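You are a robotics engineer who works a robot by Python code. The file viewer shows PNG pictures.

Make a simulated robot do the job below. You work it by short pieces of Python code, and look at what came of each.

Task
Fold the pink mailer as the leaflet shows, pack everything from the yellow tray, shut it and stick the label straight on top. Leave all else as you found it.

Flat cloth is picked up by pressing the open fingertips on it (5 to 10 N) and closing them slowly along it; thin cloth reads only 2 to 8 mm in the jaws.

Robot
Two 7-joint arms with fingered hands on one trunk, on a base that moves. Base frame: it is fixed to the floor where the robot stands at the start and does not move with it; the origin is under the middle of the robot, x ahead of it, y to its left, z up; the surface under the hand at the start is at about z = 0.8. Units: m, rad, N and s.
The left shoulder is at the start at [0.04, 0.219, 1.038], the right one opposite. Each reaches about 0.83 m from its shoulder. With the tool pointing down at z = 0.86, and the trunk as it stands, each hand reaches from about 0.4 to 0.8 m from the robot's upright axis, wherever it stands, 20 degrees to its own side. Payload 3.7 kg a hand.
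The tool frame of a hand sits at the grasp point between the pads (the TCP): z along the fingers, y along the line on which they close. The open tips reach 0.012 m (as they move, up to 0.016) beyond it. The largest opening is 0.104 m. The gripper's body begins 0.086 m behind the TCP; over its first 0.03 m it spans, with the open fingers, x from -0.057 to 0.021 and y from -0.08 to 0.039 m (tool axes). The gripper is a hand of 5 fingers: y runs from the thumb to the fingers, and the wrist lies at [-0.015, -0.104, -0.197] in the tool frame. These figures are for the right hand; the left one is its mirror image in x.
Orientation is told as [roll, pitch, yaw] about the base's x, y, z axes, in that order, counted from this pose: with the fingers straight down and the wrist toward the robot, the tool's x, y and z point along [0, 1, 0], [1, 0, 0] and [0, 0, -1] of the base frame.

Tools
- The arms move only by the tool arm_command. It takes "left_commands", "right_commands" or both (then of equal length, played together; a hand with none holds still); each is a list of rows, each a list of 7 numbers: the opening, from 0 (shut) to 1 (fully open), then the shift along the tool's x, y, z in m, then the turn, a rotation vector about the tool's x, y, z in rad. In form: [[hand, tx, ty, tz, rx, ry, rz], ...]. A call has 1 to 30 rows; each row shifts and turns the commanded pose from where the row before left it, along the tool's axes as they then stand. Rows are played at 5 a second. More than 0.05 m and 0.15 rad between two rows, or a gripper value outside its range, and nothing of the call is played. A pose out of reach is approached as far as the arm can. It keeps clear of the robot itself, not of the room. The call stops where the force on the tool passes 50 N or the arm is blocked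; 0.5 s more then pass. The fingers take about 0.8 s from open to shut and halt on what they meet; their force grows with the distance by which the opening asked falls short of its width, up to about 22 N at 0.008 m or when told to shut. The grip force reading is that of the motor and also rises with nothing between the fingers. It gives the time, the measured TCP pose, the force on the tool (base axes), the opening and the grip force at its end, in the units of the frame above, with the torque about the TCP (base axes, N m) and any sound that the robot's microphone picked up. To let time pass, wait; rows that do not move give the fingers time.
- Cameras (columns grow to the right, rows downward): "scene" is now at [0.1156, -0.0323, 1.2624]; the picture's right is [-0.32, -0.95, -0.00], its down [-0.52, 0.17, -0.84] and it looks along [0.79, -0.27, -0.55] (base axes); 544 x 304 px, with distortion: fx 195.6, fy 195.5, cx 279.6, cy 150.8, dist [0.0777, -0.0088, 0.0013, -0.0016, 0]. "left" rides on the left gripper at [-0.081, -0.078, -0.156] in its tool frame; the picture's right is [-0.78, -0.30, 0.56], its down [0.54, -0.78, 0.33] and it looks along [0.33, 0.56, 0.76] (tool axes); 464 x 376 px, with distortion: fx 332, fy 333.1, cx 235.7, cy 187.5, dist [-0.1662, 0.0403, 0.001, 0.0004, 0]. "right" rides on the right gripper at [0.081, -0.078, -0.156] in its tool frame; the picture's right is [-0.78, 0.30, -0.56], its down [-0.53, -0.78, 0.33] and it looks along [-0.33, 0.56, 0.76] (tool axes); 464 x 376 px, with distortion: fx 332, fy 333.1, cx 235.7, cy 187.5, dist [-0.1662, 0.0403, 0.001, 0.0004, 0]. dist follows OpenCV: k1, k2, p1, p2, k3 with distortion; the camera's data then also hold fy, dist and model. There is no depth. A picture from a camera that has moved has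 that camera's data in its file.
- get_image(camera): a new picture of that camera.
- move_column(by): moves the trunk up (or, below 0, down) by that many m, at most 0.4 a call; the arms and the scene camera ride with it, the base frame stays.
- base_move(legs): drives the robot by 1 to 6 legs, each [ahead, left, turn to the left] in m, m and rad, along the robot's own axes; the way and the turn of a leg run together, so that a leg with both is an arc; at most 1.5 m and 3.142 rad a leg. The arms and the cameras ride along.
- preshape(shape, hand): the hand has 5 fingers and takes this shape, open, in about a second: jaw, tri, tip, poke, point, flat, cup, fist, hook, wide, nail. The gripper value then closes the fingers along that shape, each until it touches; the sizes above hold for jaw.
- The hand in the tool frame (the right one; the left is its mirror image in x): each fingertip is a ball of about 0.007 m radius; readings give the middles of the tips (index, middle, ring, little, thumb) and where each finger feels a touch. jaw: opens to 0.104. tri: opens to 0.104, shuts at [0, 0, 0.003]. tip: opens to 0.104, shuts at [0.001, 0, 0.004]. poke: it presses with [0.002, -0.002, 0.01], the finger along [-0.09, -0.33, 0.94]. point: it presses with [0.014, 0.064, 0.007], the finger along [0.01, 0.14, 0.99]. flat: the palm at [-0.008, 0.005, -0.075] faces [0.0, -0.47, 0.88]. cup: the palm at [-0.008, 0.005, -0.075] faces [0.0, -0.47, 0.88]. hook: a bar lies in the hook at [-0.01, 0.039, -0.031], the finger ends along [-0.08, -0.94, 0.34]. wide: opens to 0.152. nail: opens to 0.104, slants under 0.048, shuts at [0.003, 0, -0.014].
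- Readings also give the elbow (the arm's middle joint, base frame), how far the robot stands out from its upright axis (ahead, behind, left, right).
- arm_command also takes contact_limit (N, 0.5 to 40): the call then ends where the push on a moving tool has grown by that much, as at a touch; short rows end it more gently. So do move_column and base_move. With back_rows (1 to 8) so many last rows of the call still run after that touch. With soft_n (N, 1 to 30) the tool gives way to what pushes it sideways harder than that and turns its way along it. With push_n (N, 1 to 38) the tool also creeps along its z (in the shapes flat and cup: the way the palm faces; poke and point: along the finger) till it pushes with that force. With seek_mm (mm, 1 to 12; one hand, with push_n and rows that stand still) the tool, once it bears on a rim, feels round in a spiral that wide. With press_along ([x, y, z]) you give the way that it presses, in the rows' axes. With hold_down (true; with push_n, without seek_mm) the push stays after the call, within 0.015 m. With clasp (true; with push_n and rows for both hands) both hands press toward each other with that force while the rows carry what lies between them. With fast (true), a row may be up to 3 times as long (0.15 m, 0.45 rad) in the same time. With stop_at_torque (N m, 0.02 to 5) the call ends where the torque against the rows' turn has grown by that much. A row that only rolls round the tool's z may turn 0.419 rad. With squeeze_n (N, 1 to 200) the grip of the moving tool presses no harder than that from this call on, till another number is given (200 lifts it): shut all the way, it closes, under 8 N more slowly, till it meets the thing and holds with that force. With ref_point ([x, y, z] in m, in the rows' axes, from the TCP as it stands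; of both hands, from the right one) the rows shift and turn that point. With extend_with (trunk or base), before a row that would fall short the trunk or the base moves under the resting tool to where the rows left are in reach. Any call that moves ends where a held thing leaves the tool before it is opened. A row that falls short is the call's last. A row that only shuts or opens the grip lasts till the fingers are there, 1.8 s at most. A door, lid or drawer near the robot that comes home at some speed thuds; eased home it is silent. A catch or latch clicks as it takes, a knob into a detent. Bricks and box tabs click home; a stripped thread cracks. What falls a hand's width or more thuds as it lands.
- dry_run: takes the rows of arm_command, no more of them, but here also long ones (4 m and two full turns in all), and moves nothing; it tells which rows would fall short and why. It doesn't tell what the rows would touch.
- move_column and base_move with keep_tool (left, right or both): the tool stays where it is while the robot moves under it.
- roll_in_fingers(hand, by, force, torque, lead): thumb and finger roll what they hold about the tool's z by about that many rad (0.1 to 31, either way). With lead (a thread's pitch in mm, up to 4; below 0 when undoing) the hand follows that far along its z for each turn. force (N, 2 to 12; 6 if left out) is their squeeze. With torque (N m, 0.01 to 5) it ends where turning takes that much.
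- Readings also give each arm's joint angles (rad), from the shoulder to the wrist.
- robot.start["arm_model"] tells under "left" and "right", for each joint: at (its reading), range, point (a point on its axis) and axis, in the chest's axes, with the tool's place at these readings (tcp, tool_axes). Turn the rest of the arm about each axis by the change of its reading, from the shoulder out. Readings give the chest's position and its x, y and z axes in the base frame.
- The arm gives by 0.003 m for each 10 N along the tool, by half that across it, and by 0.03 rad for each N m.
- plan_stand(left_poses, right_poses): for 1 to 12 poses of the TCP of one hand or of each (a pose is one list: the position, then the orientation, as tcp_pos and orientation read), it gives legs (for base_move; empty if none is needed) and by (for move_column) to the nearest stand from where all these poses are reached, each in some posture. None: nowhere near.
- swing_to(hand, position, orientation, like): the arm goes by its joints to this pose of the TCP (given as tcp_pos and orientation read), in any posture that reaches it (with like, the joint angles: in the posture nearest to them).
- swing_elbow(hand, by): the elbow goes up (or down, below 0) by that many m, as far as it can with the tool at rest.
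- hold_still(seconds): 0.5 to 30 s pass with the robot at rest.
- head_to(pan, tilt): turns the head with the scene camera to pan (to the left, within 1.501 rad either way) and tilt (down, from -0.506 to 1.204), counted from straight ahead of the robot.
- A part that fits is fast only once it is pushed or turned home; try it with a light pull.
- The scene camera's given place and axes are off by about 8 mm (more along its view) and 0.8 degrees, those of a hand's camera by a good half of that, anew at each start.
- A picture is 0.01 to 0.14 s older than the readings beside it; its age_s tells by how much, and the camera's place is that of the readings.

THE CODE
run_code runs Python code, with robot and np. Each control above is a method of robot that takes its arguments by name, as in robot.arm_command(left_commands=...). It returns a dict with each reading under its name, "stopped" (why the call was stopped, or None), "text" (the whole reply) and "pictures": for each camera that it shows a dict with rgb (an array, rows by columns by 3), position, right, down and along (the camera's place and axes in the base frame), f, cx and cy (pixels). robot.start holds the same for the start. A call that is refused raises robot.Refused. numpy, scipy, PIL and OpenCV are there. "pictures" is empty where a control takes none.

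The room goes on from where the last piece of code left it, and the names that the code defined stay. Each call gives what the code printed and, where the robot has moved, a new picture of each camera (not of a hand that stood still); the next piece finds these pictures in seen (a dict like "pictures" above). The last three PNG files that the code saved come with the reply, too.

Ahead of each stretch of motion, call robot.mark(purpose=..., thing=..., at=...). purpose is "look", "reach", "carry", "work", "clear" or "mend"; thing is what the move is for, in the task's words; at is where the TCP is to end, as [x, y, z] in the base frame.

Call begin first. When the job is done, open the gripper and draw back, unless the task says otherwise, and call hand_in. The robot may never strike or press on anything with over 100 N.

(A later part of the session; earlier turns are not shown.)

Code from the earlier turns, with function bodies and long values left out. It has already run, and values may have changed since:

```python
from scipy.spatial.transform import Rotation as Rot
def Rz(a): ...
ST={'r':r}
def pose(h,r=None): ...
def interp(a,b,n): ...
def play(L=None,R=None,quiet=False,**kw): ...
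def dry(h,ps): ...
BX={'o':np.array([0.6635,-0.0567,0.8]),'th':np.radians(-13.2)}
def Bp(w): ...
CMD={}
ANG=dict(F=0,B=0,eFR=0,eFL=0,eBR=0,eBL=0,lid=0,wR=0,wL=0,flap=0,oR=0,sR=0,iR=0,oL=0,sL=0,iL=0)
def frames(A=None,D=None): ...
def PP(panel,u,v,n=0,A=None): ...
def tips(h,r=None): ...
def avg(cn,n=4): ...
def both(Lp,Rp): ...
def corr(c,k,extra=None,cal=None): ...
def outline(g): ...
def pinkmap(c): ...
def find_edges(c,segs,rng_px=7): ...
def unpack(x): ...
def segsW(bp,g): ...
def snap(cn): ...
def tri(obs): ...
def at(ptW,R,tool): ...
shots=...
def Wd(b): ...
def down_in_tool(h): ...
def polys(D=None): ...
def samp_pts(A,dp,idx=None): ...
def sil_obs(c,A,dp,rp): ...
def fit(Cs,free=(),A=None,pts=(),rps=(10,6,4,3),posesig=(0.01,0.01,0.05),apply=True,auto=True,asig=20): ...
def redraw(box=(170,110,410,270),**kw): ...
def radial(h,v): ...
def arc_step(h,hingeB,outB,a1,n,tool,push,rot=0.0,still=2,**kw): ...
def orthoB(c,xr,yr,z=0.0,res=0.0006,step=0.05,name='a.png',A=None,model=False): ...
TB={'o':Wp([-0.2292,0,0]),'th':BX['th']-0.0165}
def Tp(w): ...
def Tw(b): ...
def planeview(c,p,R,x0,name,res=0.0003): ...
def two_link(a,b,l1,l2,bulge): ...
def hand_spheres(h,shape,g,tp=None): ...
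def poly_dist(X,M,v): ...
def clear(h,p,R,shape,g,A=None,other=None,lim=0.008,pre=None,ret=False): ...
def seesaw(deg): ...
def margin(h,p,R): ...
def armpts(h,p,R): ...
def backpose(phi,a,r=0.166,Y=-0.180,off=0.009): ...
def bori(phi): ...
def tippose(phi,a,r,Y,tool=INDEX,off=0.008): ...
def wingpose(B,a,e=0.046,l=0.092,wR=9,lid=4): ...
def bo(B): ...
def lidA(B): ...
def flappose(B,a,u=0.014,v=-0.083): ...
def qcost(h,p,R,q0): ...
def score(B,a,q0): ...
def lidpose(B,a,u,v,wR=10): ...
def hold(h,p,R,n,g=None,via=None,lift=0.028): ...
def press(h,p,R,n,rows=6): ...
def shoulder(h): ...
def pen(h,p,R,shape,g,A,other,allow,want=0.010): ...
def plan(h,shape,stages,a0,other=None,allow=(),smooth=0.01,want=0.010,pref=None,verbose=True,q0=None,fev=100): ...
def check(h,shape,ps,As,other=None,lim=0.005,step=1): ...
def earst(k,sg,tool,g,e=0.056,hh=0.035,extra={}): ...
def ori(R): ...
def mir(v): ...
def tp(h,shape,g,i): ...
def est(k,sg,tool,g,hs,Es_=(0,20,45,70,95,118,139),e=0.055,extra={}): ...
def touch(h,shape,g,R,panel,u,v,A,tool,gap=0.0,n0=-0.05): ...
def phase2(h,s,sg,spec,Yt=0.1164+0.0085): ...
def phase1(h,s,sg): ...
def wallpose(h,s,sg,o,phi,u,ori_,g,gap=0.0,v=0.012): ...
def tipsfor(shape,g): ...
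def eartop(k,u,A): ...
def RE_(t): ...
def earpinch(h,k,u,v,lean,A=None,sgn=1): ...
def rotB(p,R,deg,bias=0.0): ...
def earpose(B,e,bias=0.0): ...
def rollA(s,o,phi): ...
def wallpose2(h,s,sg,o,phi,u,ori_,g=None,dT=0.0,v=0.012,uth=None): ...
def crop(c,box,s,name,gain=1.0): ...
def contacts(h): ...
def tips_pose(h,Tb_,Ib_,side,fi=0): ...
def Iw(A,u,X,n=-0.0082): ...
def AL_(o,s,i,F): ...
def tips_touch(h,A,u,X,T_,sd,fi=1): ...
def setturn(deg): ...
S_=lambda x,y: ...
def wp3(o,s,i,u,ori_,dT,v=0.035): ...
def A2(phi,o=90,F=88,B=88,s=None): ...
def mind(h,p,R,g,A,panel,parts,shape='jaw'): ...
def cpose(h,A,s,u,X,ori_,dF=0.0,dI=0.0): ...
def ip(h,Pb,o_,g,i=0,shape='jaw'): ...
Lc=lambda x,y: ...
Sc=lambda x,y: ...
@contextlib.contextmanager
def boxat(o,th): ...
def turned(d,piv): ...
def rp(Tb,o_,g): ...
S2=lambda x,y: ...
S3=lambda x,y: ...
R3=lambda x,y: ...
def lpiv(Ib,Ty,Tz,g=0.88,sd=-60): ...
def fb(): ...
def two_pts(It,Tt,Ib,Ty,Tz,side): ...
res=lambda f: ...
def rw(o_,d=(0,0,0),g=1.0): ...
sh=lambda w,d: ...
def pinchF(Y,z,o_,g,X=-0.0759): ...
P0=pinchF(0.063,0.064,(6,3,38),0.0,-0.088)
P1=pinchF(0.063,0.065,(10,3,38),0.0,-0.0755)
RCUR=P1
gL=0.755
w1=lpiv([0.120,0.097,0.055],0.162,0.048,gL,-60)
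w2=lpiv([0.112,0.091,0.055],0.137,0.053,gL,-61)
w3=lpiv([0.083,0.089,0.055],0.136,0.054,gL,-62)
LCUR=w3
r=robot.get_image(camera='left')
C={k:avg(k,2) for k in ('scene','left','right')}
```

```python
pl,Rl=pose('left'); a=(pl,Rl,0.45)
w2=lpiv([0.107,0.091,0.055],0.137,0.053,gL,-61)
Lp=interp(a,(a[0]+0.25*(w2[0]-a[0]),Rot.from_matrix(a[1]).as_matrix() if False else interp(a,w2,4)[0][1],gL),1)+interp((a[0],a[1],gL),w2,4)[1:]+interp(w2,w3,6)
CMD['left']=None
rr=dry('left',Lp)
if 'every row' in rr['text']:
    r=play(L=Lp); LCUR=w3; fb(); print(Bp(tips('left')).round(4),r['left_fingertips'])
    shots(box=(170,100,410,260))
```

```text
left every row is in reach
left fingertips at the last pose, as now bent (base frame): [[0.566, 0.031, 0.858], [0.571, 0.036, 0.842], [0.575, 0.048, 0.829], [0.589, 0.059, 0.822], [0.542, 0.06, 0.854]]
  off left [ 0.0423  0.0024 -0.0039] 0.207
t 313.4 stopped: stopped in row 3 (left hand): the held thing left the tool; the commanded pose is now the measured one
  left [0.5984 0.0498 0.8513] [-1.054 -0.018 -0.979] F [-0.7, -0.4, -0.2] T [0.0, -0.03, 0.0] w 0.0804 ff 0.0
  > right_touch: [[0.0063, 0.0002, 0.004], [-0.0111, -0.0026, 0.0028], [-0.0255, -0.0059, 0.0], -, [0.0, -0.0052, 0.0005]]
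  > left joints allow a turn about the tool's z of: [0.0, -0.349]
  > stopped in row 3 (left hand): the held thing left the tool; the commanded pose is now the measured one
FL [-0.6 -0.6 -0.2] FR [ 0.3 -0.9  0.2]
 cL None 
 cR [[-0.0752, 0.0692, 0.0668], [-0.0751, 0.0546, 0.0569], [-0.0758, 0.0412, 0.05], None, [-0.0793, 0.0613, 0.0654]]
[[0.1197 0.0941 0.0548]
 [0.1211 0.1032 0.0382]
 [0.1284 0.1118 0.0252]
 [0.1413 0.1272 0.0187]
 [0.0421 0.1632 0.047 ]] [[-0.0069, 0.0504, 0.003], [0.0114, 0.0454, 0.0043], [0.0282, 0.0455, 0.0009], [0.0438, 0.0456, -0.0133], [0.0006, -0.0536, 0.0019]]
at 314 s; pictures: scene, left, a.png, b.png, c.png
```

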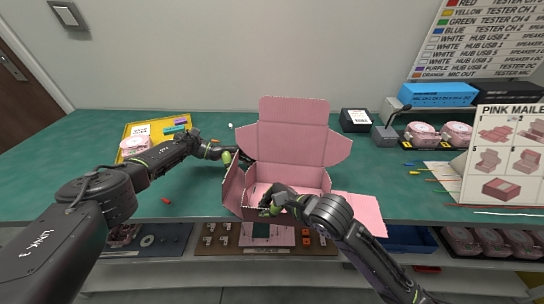

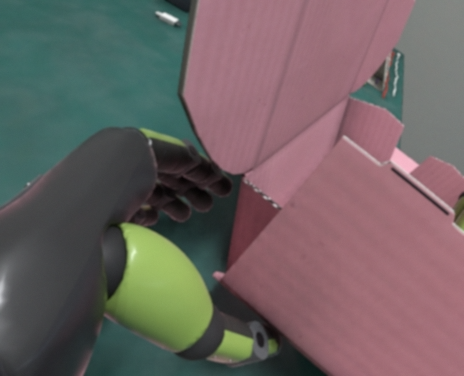

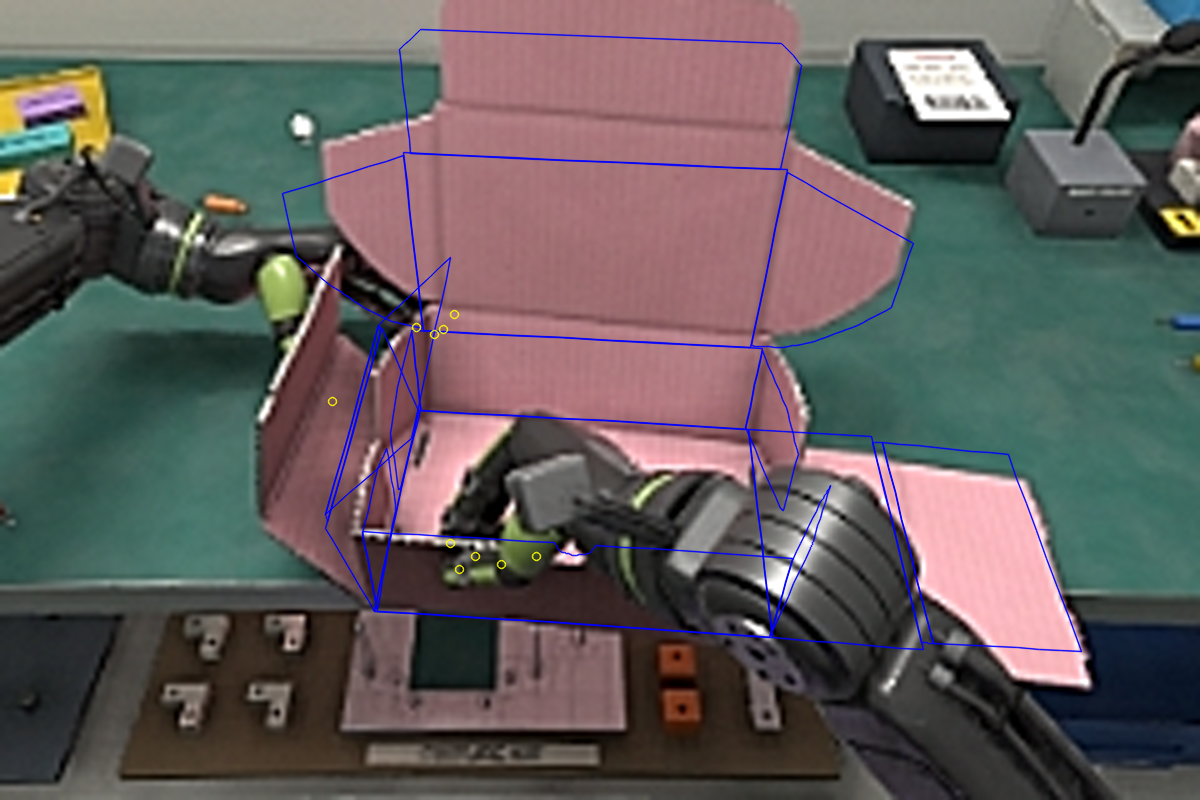

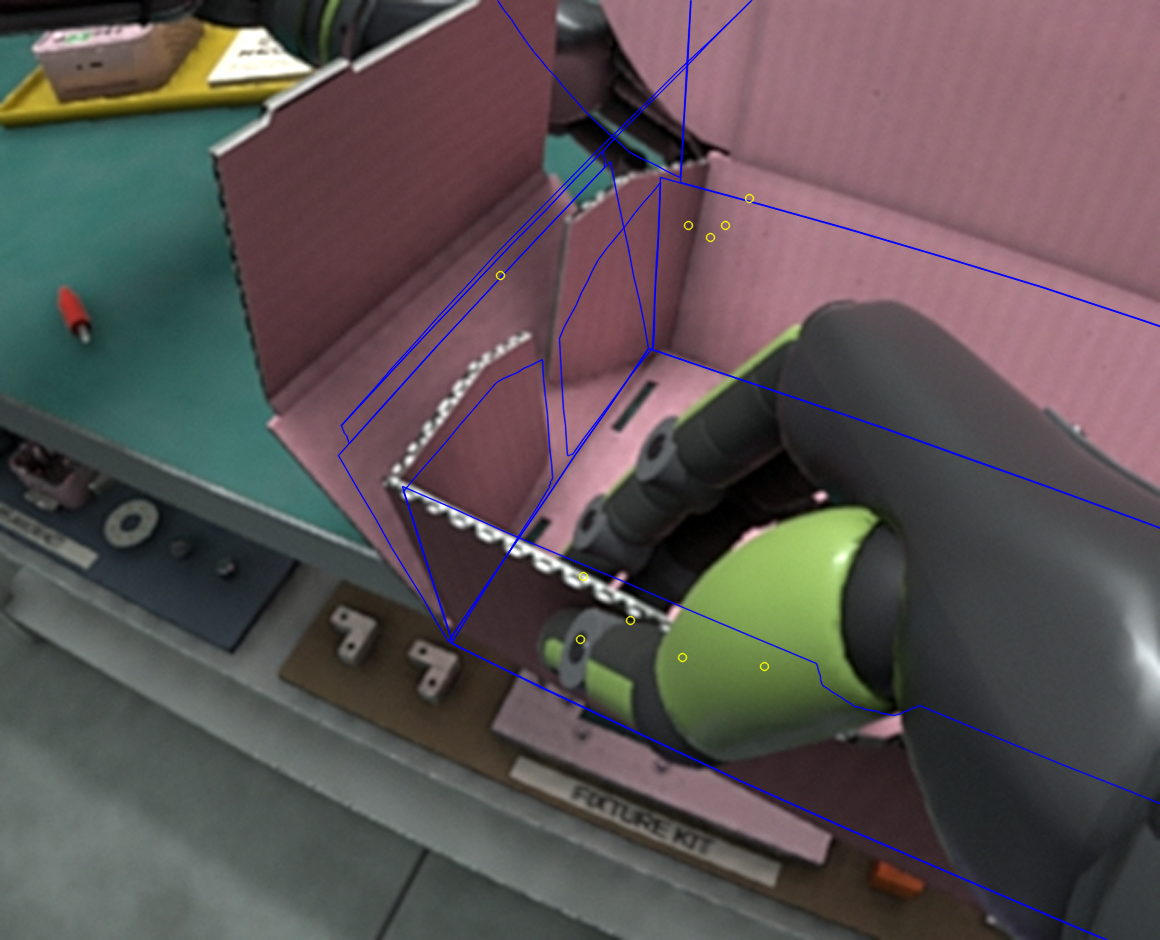

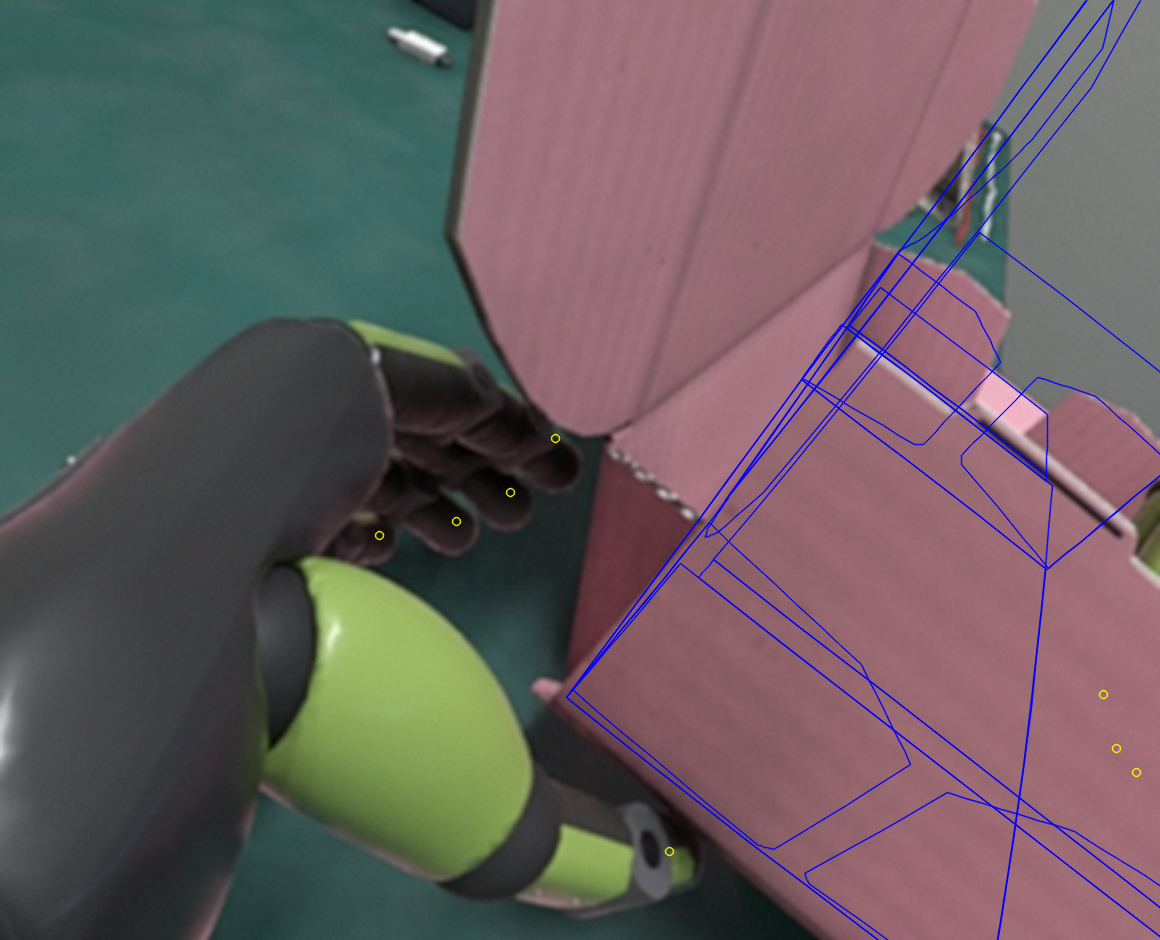

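```python
ANG.update(B=70,F=87,oL=50,eFL=84,eBL=76)
pts=[(C['scene'],'lid',(0.142,0.107),S2(438,102)),(C['scene'],'lid',(0.142,-0.107),S2(790,130)),(C['scene'],'B',(0,0.1145),S2(429,412)),(C['scene'],'B',(0.0813,-0.1145),S2(768,337)),(C['scene'],'F',(0.0813,-0.1145),S2(358,535)),(C['scene'],'iR',(0.082,-0.0685),S2(1088,686)),(C['scene'],'iR',(0.082,0.0685),S2(1027,482)),(C['scene'],'oL',(0.0834,0.0759),S2(263,525)),
(C['right'],'iL',(0.082,0.0685),Lc(214,153)),(C['right'],'F',(0.0813,-0.1145),Lc(393,483)),(C['right'],'B',(0.0813,0.1145),Lc(712,157)),(C['right'],'B',(0,0.1145),Lc(672,357)),(C['right'],'oL',(0.0834,0.0759),Lc(272,428)),
(C['left'],'iL',(0.082,-0.0685),Lc(860,343)),(C['left'],'oL',(0.0834,-0.0759),Lc(536,688)),(C['left'],'B',(0.0813,0.1145),Lc(611,442))]
fit(list(C.values()),['oL','iL','F','B','lid'],pts=pts,auto=False,posesig=(0.02,0.02,0.1))
print(np.degrees(BX['th']-TB['th']),Tp(BX['o']))
print(Bp(tips('left')).round(4)); print(Bp(tips('right')).round(4)); print(ori(pose('right')[1]))
redraw(box=(170,100,410,260))
```

```text
n [] rms 2.71 shift(box axes) [-0.0024 -0.0022] turn -3.67 {'oL': (np.float64(49.1), np.float64(0.4)), 'iL': (np.float64(43.6), np.float64(2.0)), 'F': (np.float64(86.2), np.float64(0.4)), 'B': (np.float64(72.1), np.float64(0.8)), 'lid': (np.float64(3.7), np.float64(1.4))}
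-7.249346060419789 [ 0.0463 -0.0317  0.    ]
[[0.1157 0.1039 0.0548]
 [0.1165 0.1131 0.0382]
 [0.1233 0.1221 0.0252]
 [0.1351 0.1383 0.0187]
 [0.0338 0.168  0.047 ]]
[[-0.0726  0.0661  0.0676]
 [-0.0724  0.0529  0.0574]
 [-0.0712  0.0386  0.0498]
 [-0.0636  0.0199  0.0504]
 [-0.0863  0.0586  0.0651]]
[13.3374  2.9221 38.2163]
at 314 s; pictures: a.png, b.png, c.png
```

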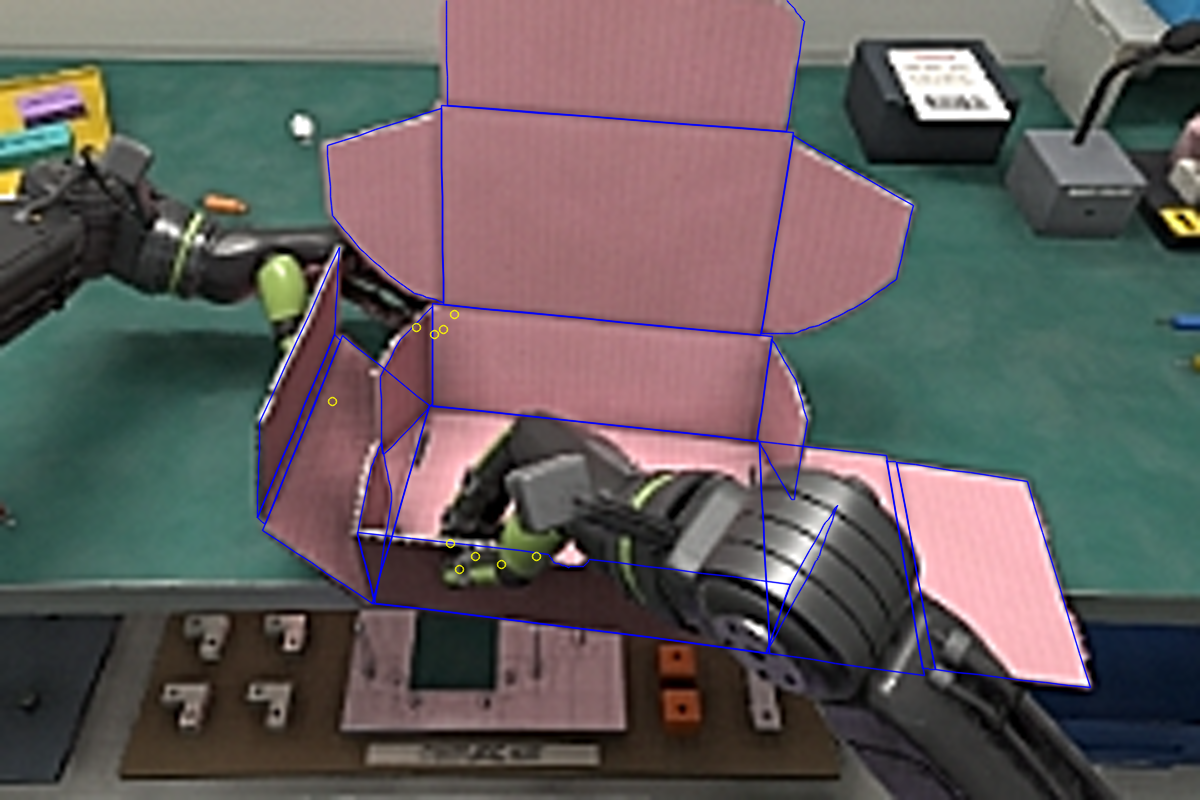

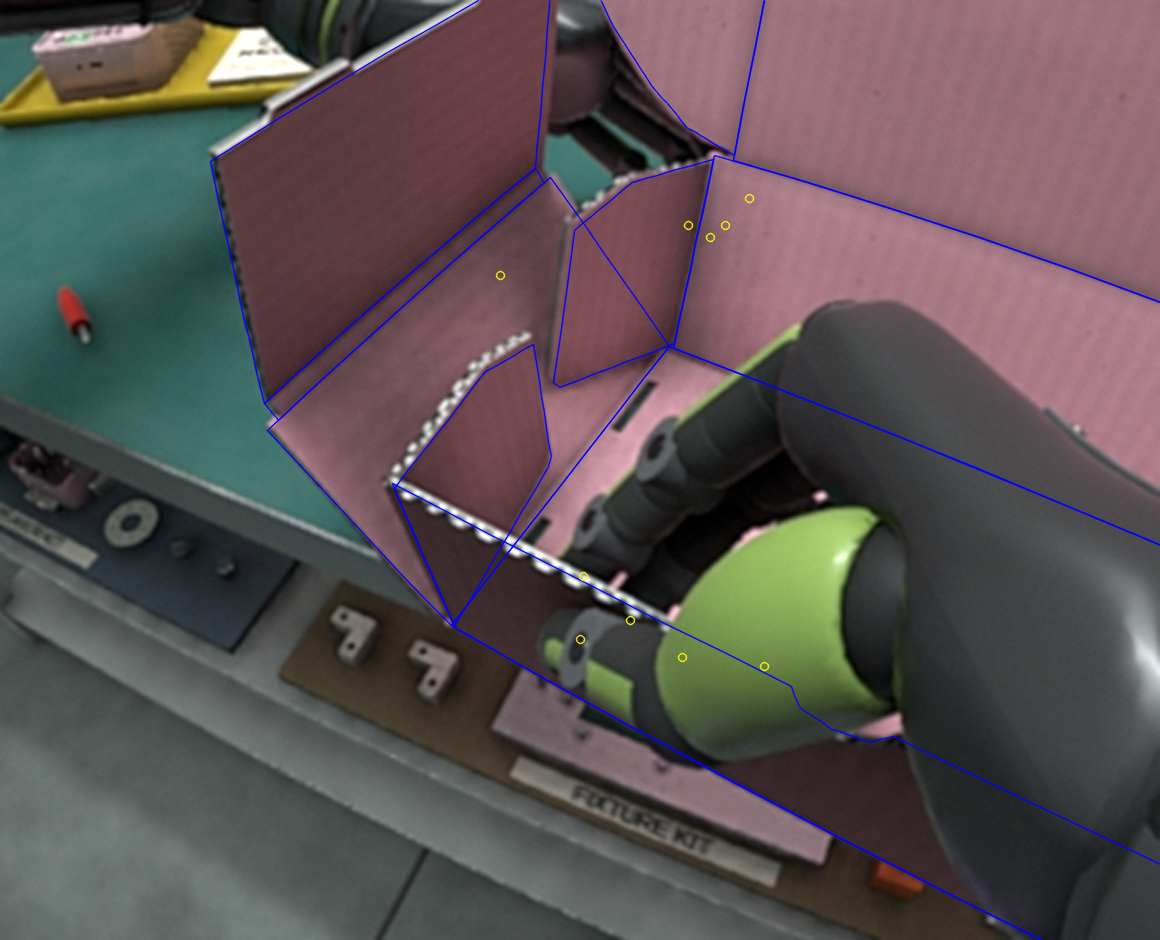

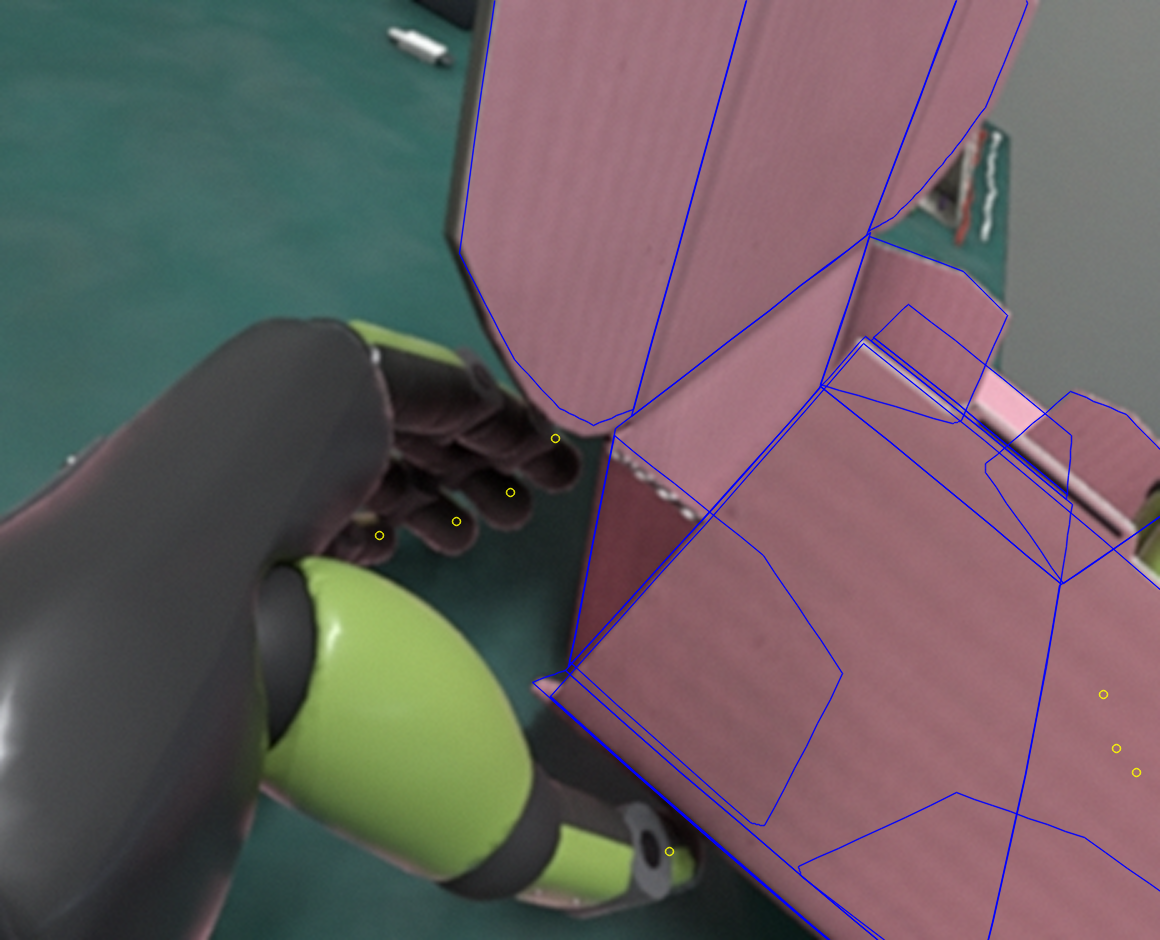

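```python
gL=0.80; pr,Rr=RCUR[0],RCUR[1]; pivB=Bp(pr); pivB[2]=0
o1,th1=BX['o'].copy(),BX['th']; o2,th2=turned(np.radians(7),pivB); o2=o2+Wd([0.003,0,0])
P2=(pr+Wd([0.003,0,0]),Rz(np.radians(8))@Rr,0.0)
with boxat(o2,th2):
    w1=lpiv([0.102,0.090,0.055],0.156,0.049,gL,-61); w2=lpiv([0.098,0.089,0.055],0.137,0.053,gL,-62); w3=lpiv([0.079,0.088,0.055],0.136,0.054,gL,-62)
    for w,A in((w1,{'oL':60,'B':72}),(w2,{'oL':79,'B':76}),(w3,{'oL':80,'B':90})): print(ori(w[1]).round(0),margin('left',w[0],w[1]),clear('left',w[0],w[1],'jaw',gL,A=A,lim=0.004))
pl,Rl=pose('left'); CMD['left']=None; CMD['right']=RCUR[:2]
Lp=interp((pl,Rl,gL),w1,4)+interp(w1,w2,5)+interp(w2,w3,5); Rp=interp(RCUR,P2,4)
a_=dry('left',Lp); b_=dry('right',Rp)
if 'every row' in a_['text'] and 'every row' in b_['text']:
    CMD['right']=RCUR[:2]
    robot.mark(purpose='work',thing='left side wall and back wall of the pink mailer',at=w3[0].tolist())
    r=play(L=Lp,R=Rp); LCUR=w3; RCUR=P2; BX['o'],BX['th']=o2,th2; fb(); print(Bp(tips('left')).round(4),r['left_fingertips'])
    ANG.update(B=90,F=90,oL=78,eFL=88,eBL=88)
    shots(box=(170,100,410,260))
```

```text
[-40.   1. -61.] 0.54 index3/B- 0, thumb3/oL- 2
[-27.  -2. -62.] 0.82 thumb3/eBL- -0, index3/B- 1, thumb3/oL- 2, palm/wL- 2
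[-27.  -2. -62.] 0.84 index3/B- -5, middle3/B- -2, thumb3/oL- 2, ring3/B- 4, index2/B- 4
left every row is in reach
left fingertips at the last pose, as now bent (base frame): [[0.583, 0.023, 0.857], [0.587, 0.03, 0.842], [0.595, 0.038, 0.83], [0.608, 0.052, 0.824], [0.513, 0.089, 0.855]]
right every row is in reach
right fingertips at the last pose, as now bent (base frame): [[0.432, 0.037, 0.869], [0.431, 0.023, 0.859], [0.428, 0.008, 0.852], [0.432, -0.01, 0.851], [0.419, 0.032, 0.866]]
t 317.0 stopped: None
  left [0.5542 0.0585 0.8563] [-1.079  0.03  -0.708] F [3.2, 2.0, 0.3] T [-0.03, 0.02, 0.03] w 0.0827 ff 0.6
  right [0.4281 0.0313 0.8673] [ 0.666 -0.049  0.011] F [-2.8, -1.5, -0.9] T [0.02, 0.05, -0.07] w 0.0003 ff 22.0
  > left_touch: [[-0.007, 0.0407, 0.006], -, -, -, [-0.0035, -0.0443, 0.0083]]
  > right_touch: [[0.0059, 0.0011, 0.0041], [-0.0083, -0.0041, 0.0034], -, -, [-0.0012, -0.0048, 0.0006]]
  > left joints allow a turn about the tool's z of: [1.047, -0.175]
  > right joints allow a turn about the tool's z of: [0.873, -3.84]
FL [2.6 2.7 0.3] FR [-2.4 -2.1 -0.9]
 cL [[0.071, 0.0908, 0.0565], None, None, None, [-0.005, 0.1289, 0.0549]] 
 cR [[-0.0783, 0.0679, 0.0659], [-0.0801, 0.0554, 0.0574], None, None, [-0.082, 0.0589, 0.0639]]
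[[ 0.0766  0.0903  0.056 ]
 [ 0.0798  0.0985  0.0417]
 [ 0.0805  0.1101  0.0298]
 [ 0.0858  0.1263  0.0218]
 [-0.0056  0.1364  0.0522]] [[-0.0057, 0.0459, 0.0043], [0.0111, 0.0455, 0.0033], [0.0267, 0.0412, -0.0004], [0.0418, 0.0389, -0.0114], [0.002, -0.0481, 0.004]]
at 317 s; pictures: scene, right, left, a.png, b.png, c.png
```

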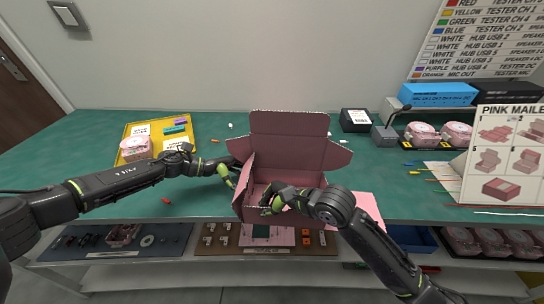

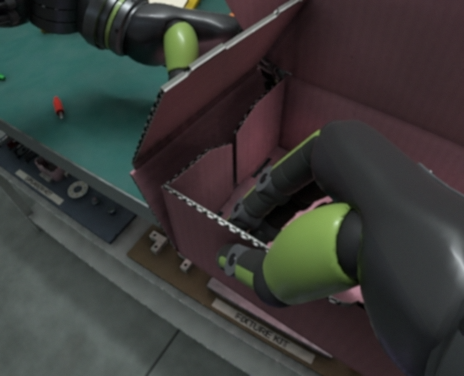

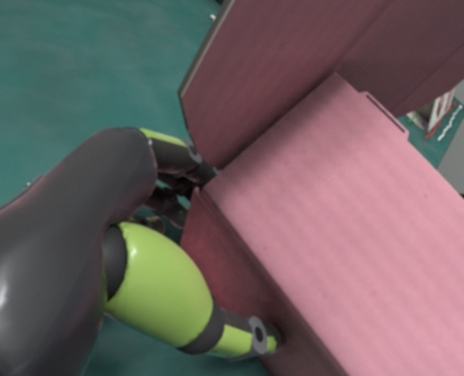

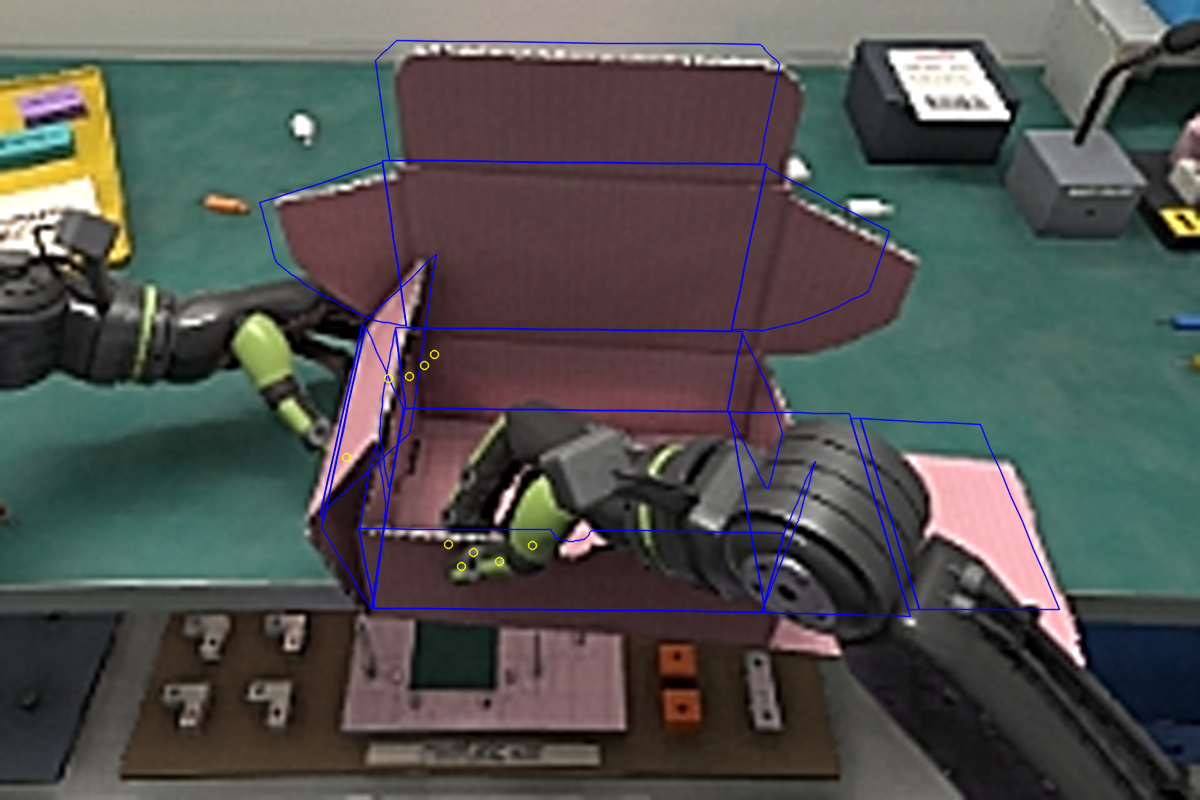

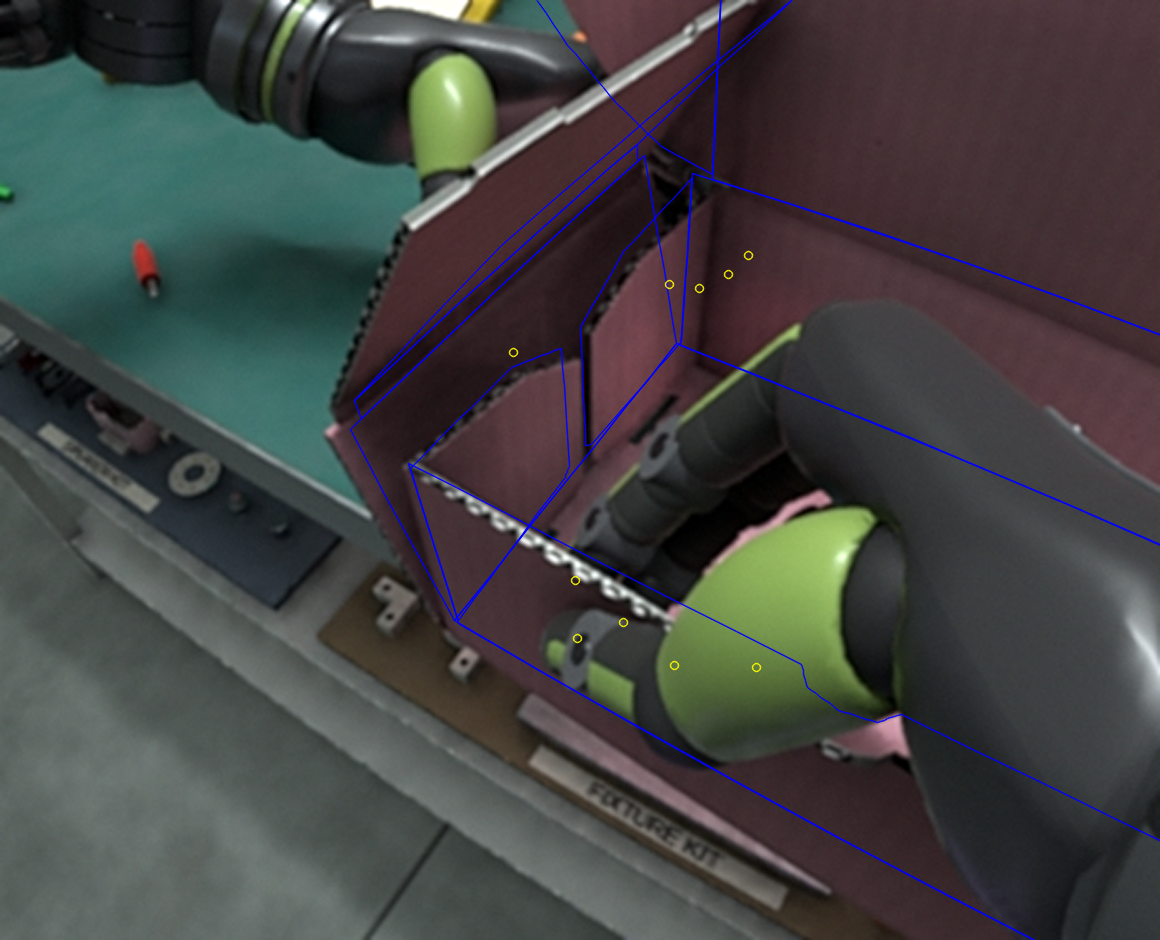

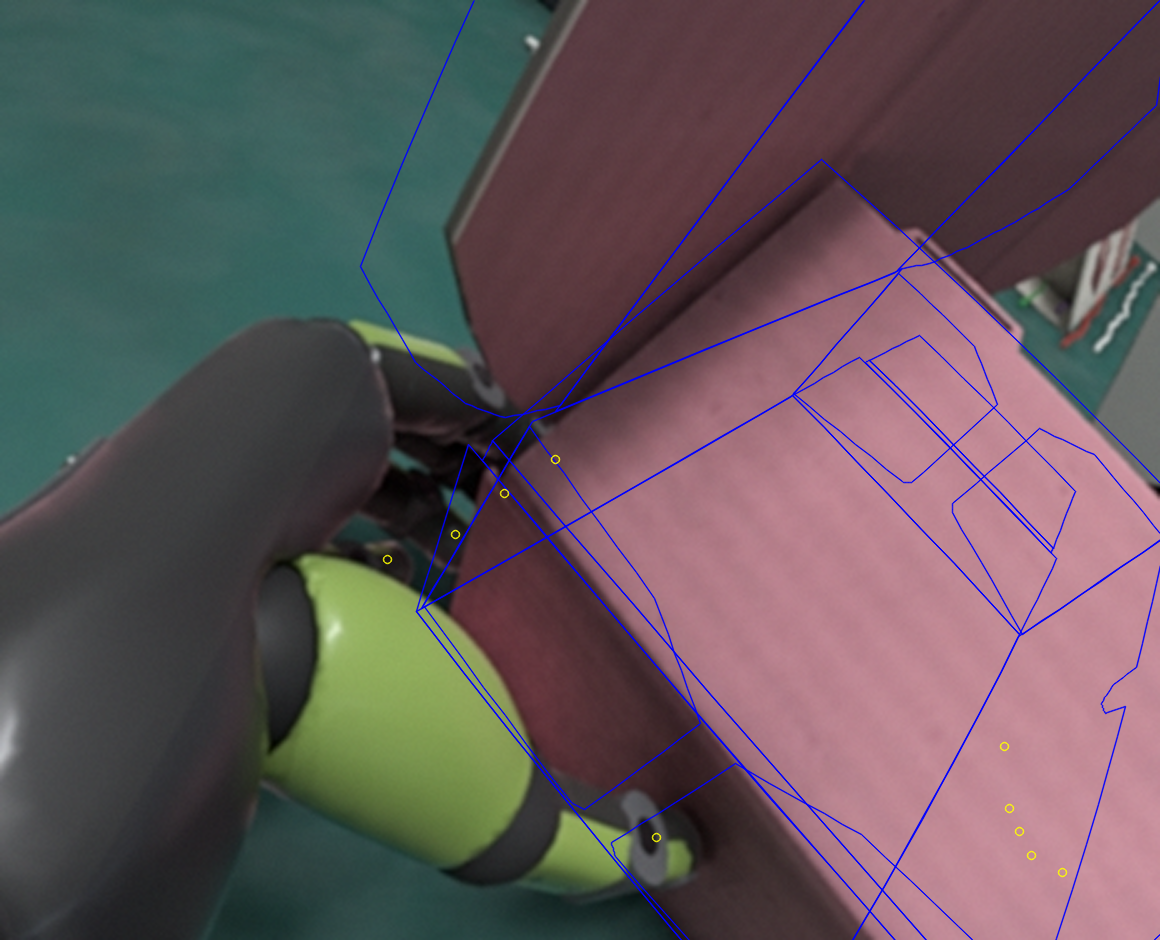

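```python
pts=[(C['scene'],'lid',(0.142,0.107),S2(401,167)),(C['scene'],'lid',(0.142,-0.107),S2(786,185)),(C['scene'],'B',(0,0.1145),S2(424,417)),(C['scene'],'B',(0.0813,-0.1145),S2(765,353)),(C['scene'],'F',(0.0813,-0.1145),S2(360,532)),(C['scene'],'F',(0,0.1145),S2(770,647)),(C['scene'],'iR',(0.082,-0.0685),S2(1083,665)),(C['scene'],'iR',(0.082,0.0685),S2(1013,464)),(C['scene'],'oL',(0.0834,0.0759),S2(308,535)),
(C['right'],'iL',(0.082,0.0685),Lc(405,220)),(C['right'],'F',(0.0813,-0.1145),Lc(412,468)),(C['right'],'B',(0,0.1145),Lc(700,368)),(C['right'],'oL',(0.0834,0.0759),Lc(331,433)),
(C['left'],'iL',(0.082,-0.0685),Lc(840,178)),(C['left'],'oL',(0.0834,-0.0759),Lc(495,472))]
fit(list(C.values()),['oL','iL','F','B','lid'],pts=pts,auto=False,posesig=(0.02,0.02,0.1))
print(np.degrees(BX['th']-TB['th']),Tp(BX['o'])); print(np.linalg.inv(frames()['lid'])@np.r_[Bp(PP('iL',0.082,-0.0685)),1])
print(Bp(tips('left')).round(4)); print(Bp(tips('right')).round(4)); print(ori(pose('right')[1]),ori(pose('left')[1]))
print(clear('left',*pose('left'),'jaw',0.78,lim=0.004))
crop(C['left'],(260,10,420,150),8,'c.png',1.6)
```

```text
n [] rms 2.29 shift(box axes) [-0.0141 -0.0073] turn -4.07 {'oL': (np.float64(71.8), np.float64(0.6)), 'iL': (np.float64(42.6), np.float64(1.0)), 'F': (np.float64(93.1), np.float64(0.5)), 'B': (np.float64(89.3), np.float64(1.0)), 'lid': (np.float64(4.9), np.float64(1.5))}
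-4.317582468469225 [ 0.0431 -0.0304  0.    ]
[0.075  0.1    0.0029 1.    ]
[[ 0.0835  0.1038  0.056 ]
 [ 0.0861  0.1122  0.0417]
 [ 0.086   0.1238  0.0298]
 [ 0.0902  0.1403  0.0218]
 [-0.0018  0.1439  0.0522]]
[[-0.0659  0.0702  0.066 ]
 [-0.0648  0.0567  0.0578]
 [-0.0636  0.0423  0.0494]
 [-0.0527  0.0251  0.0497]
 [-0.0771  0.0614  0.0636]]
[18.3698  2.8075 38.159 ] [-22.8259  -1.7189 -61.8221]
index3/B- 1, thumb3/oL- 2, middle3/B- 3
at 317 s; pictures: c.png
```

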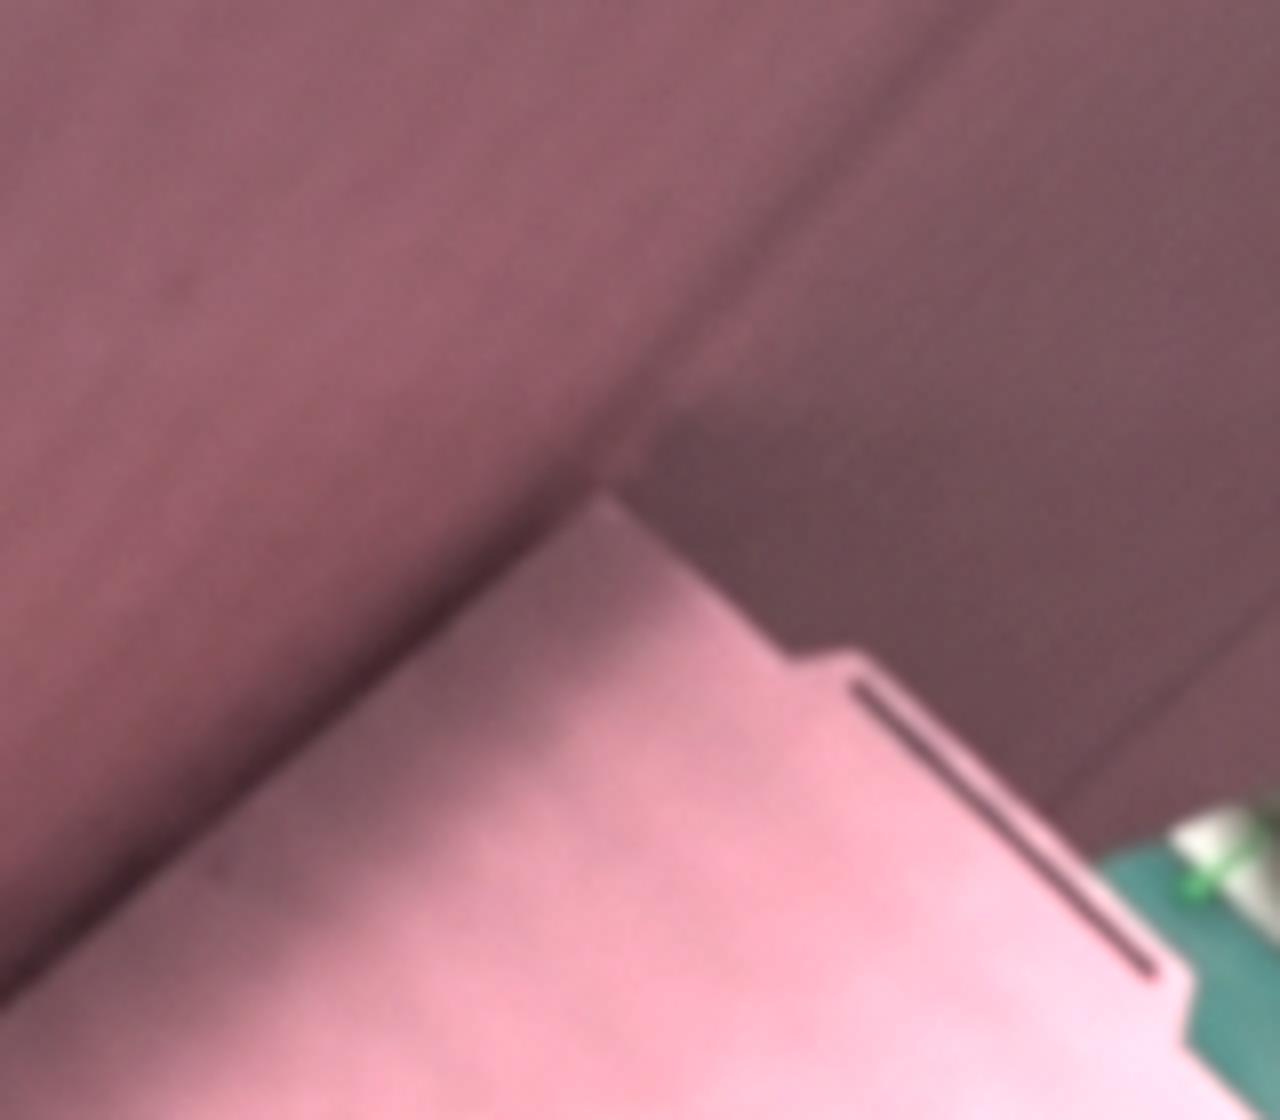

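```python
LT=np.array(ST['r']['left_fingertips']); IbC=Bp(LCUR[0]+LCUR[1]@LT[0]); TbC=Bp(LCUR[0]+LCUR[1]@LT[4]); print(IbC,TbC)
L5=two_pts(LT[0],LT[4],IbC+[-0.002,0,0],0.133,0.055,-62)+(gL,); L6=two_pts(LT[0],LT[4],IbC+[-0.002,0,0],0.1235,0.057,-62)+(gL,); print(ori(L6[1]))
CMD['left']=LCUR[:2]
r=play(L=interp(LCUR,L5,3)+interp(L5,L6,3)); LCUR=L6; fb(); print(Bp(tips('left')).round(4),r['left_fingertips'])
ANG.update(oL=88,eFL=90,eBL=90)
shots(box=(170,100,410,260))
```

```text
[0.0833 0.1022 0.0545] [-0.0019  0.1425  0.0515]
[-10.7011  -5.5928 -62.    ]
  off left [0.0007 0.0031 0.0012] 0.012
t 318.5 stopped: None
  left [0.5457 0.0535 0.8591] [-1.08   0.087 -0.501] F [6.9, 2.9, -0.5] T [0.0, -0.02, -0.22] w 0.0827 ff 0.6
  > left_touch: [[-0.0058, 0.041, 0.0055], [0.011, 0.04, 0.0053], [0.0262, 0.0387, 0.0016], -, [0.0, -0.051, 0.0098]]
  > right_touch: [[0.005, 0.0015, 0.004], [-0.0095, -0.0041, 0.0033], [-0.0253, -0.0085, 0.0002], -, [-0.0007, -0.0045, 0.0022]]
  > left joints allow a turn about the tool's z of: [1.571, -0.349]
FL [ 5.7  4.9 -0.5] FR [-4.7 -4.3  0. ]
 cL [[0.0759, 0.105, 0.0561], [0.0752, 0.1134, 0.0415], [0.075, 0.124, 0.03], None, [-0.0149, 0.1215, 0.057]] 
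 cR [[-0.0694, 0.0682, 0.0651], [-0.0706, 0.0554, 0.0564], [-0.0699, 0.0405, 0.0489], None, [-0.0733, 0.0611, 0.0627]]
[[ 0.081   0.1051  0.0562]
 [ 0.081   0.1141  0.0419]
 [ 0.0792  0.124   0.0297]
 [ 0.0781  0.1426  0.0224]
 [-0.0102  0.1285  0.0574]] [[-0.0057, 0.0459, 0.0043], [0.0111, 0.0455, 0.0033], [0.0265, 0.0429, 0.0009], [0.0418, 0.0389, -0.0114], [0.0031, -0.0478, 0.0026]]
at 319 s; pictures: scene, left, a.png, b.png, c.png
```

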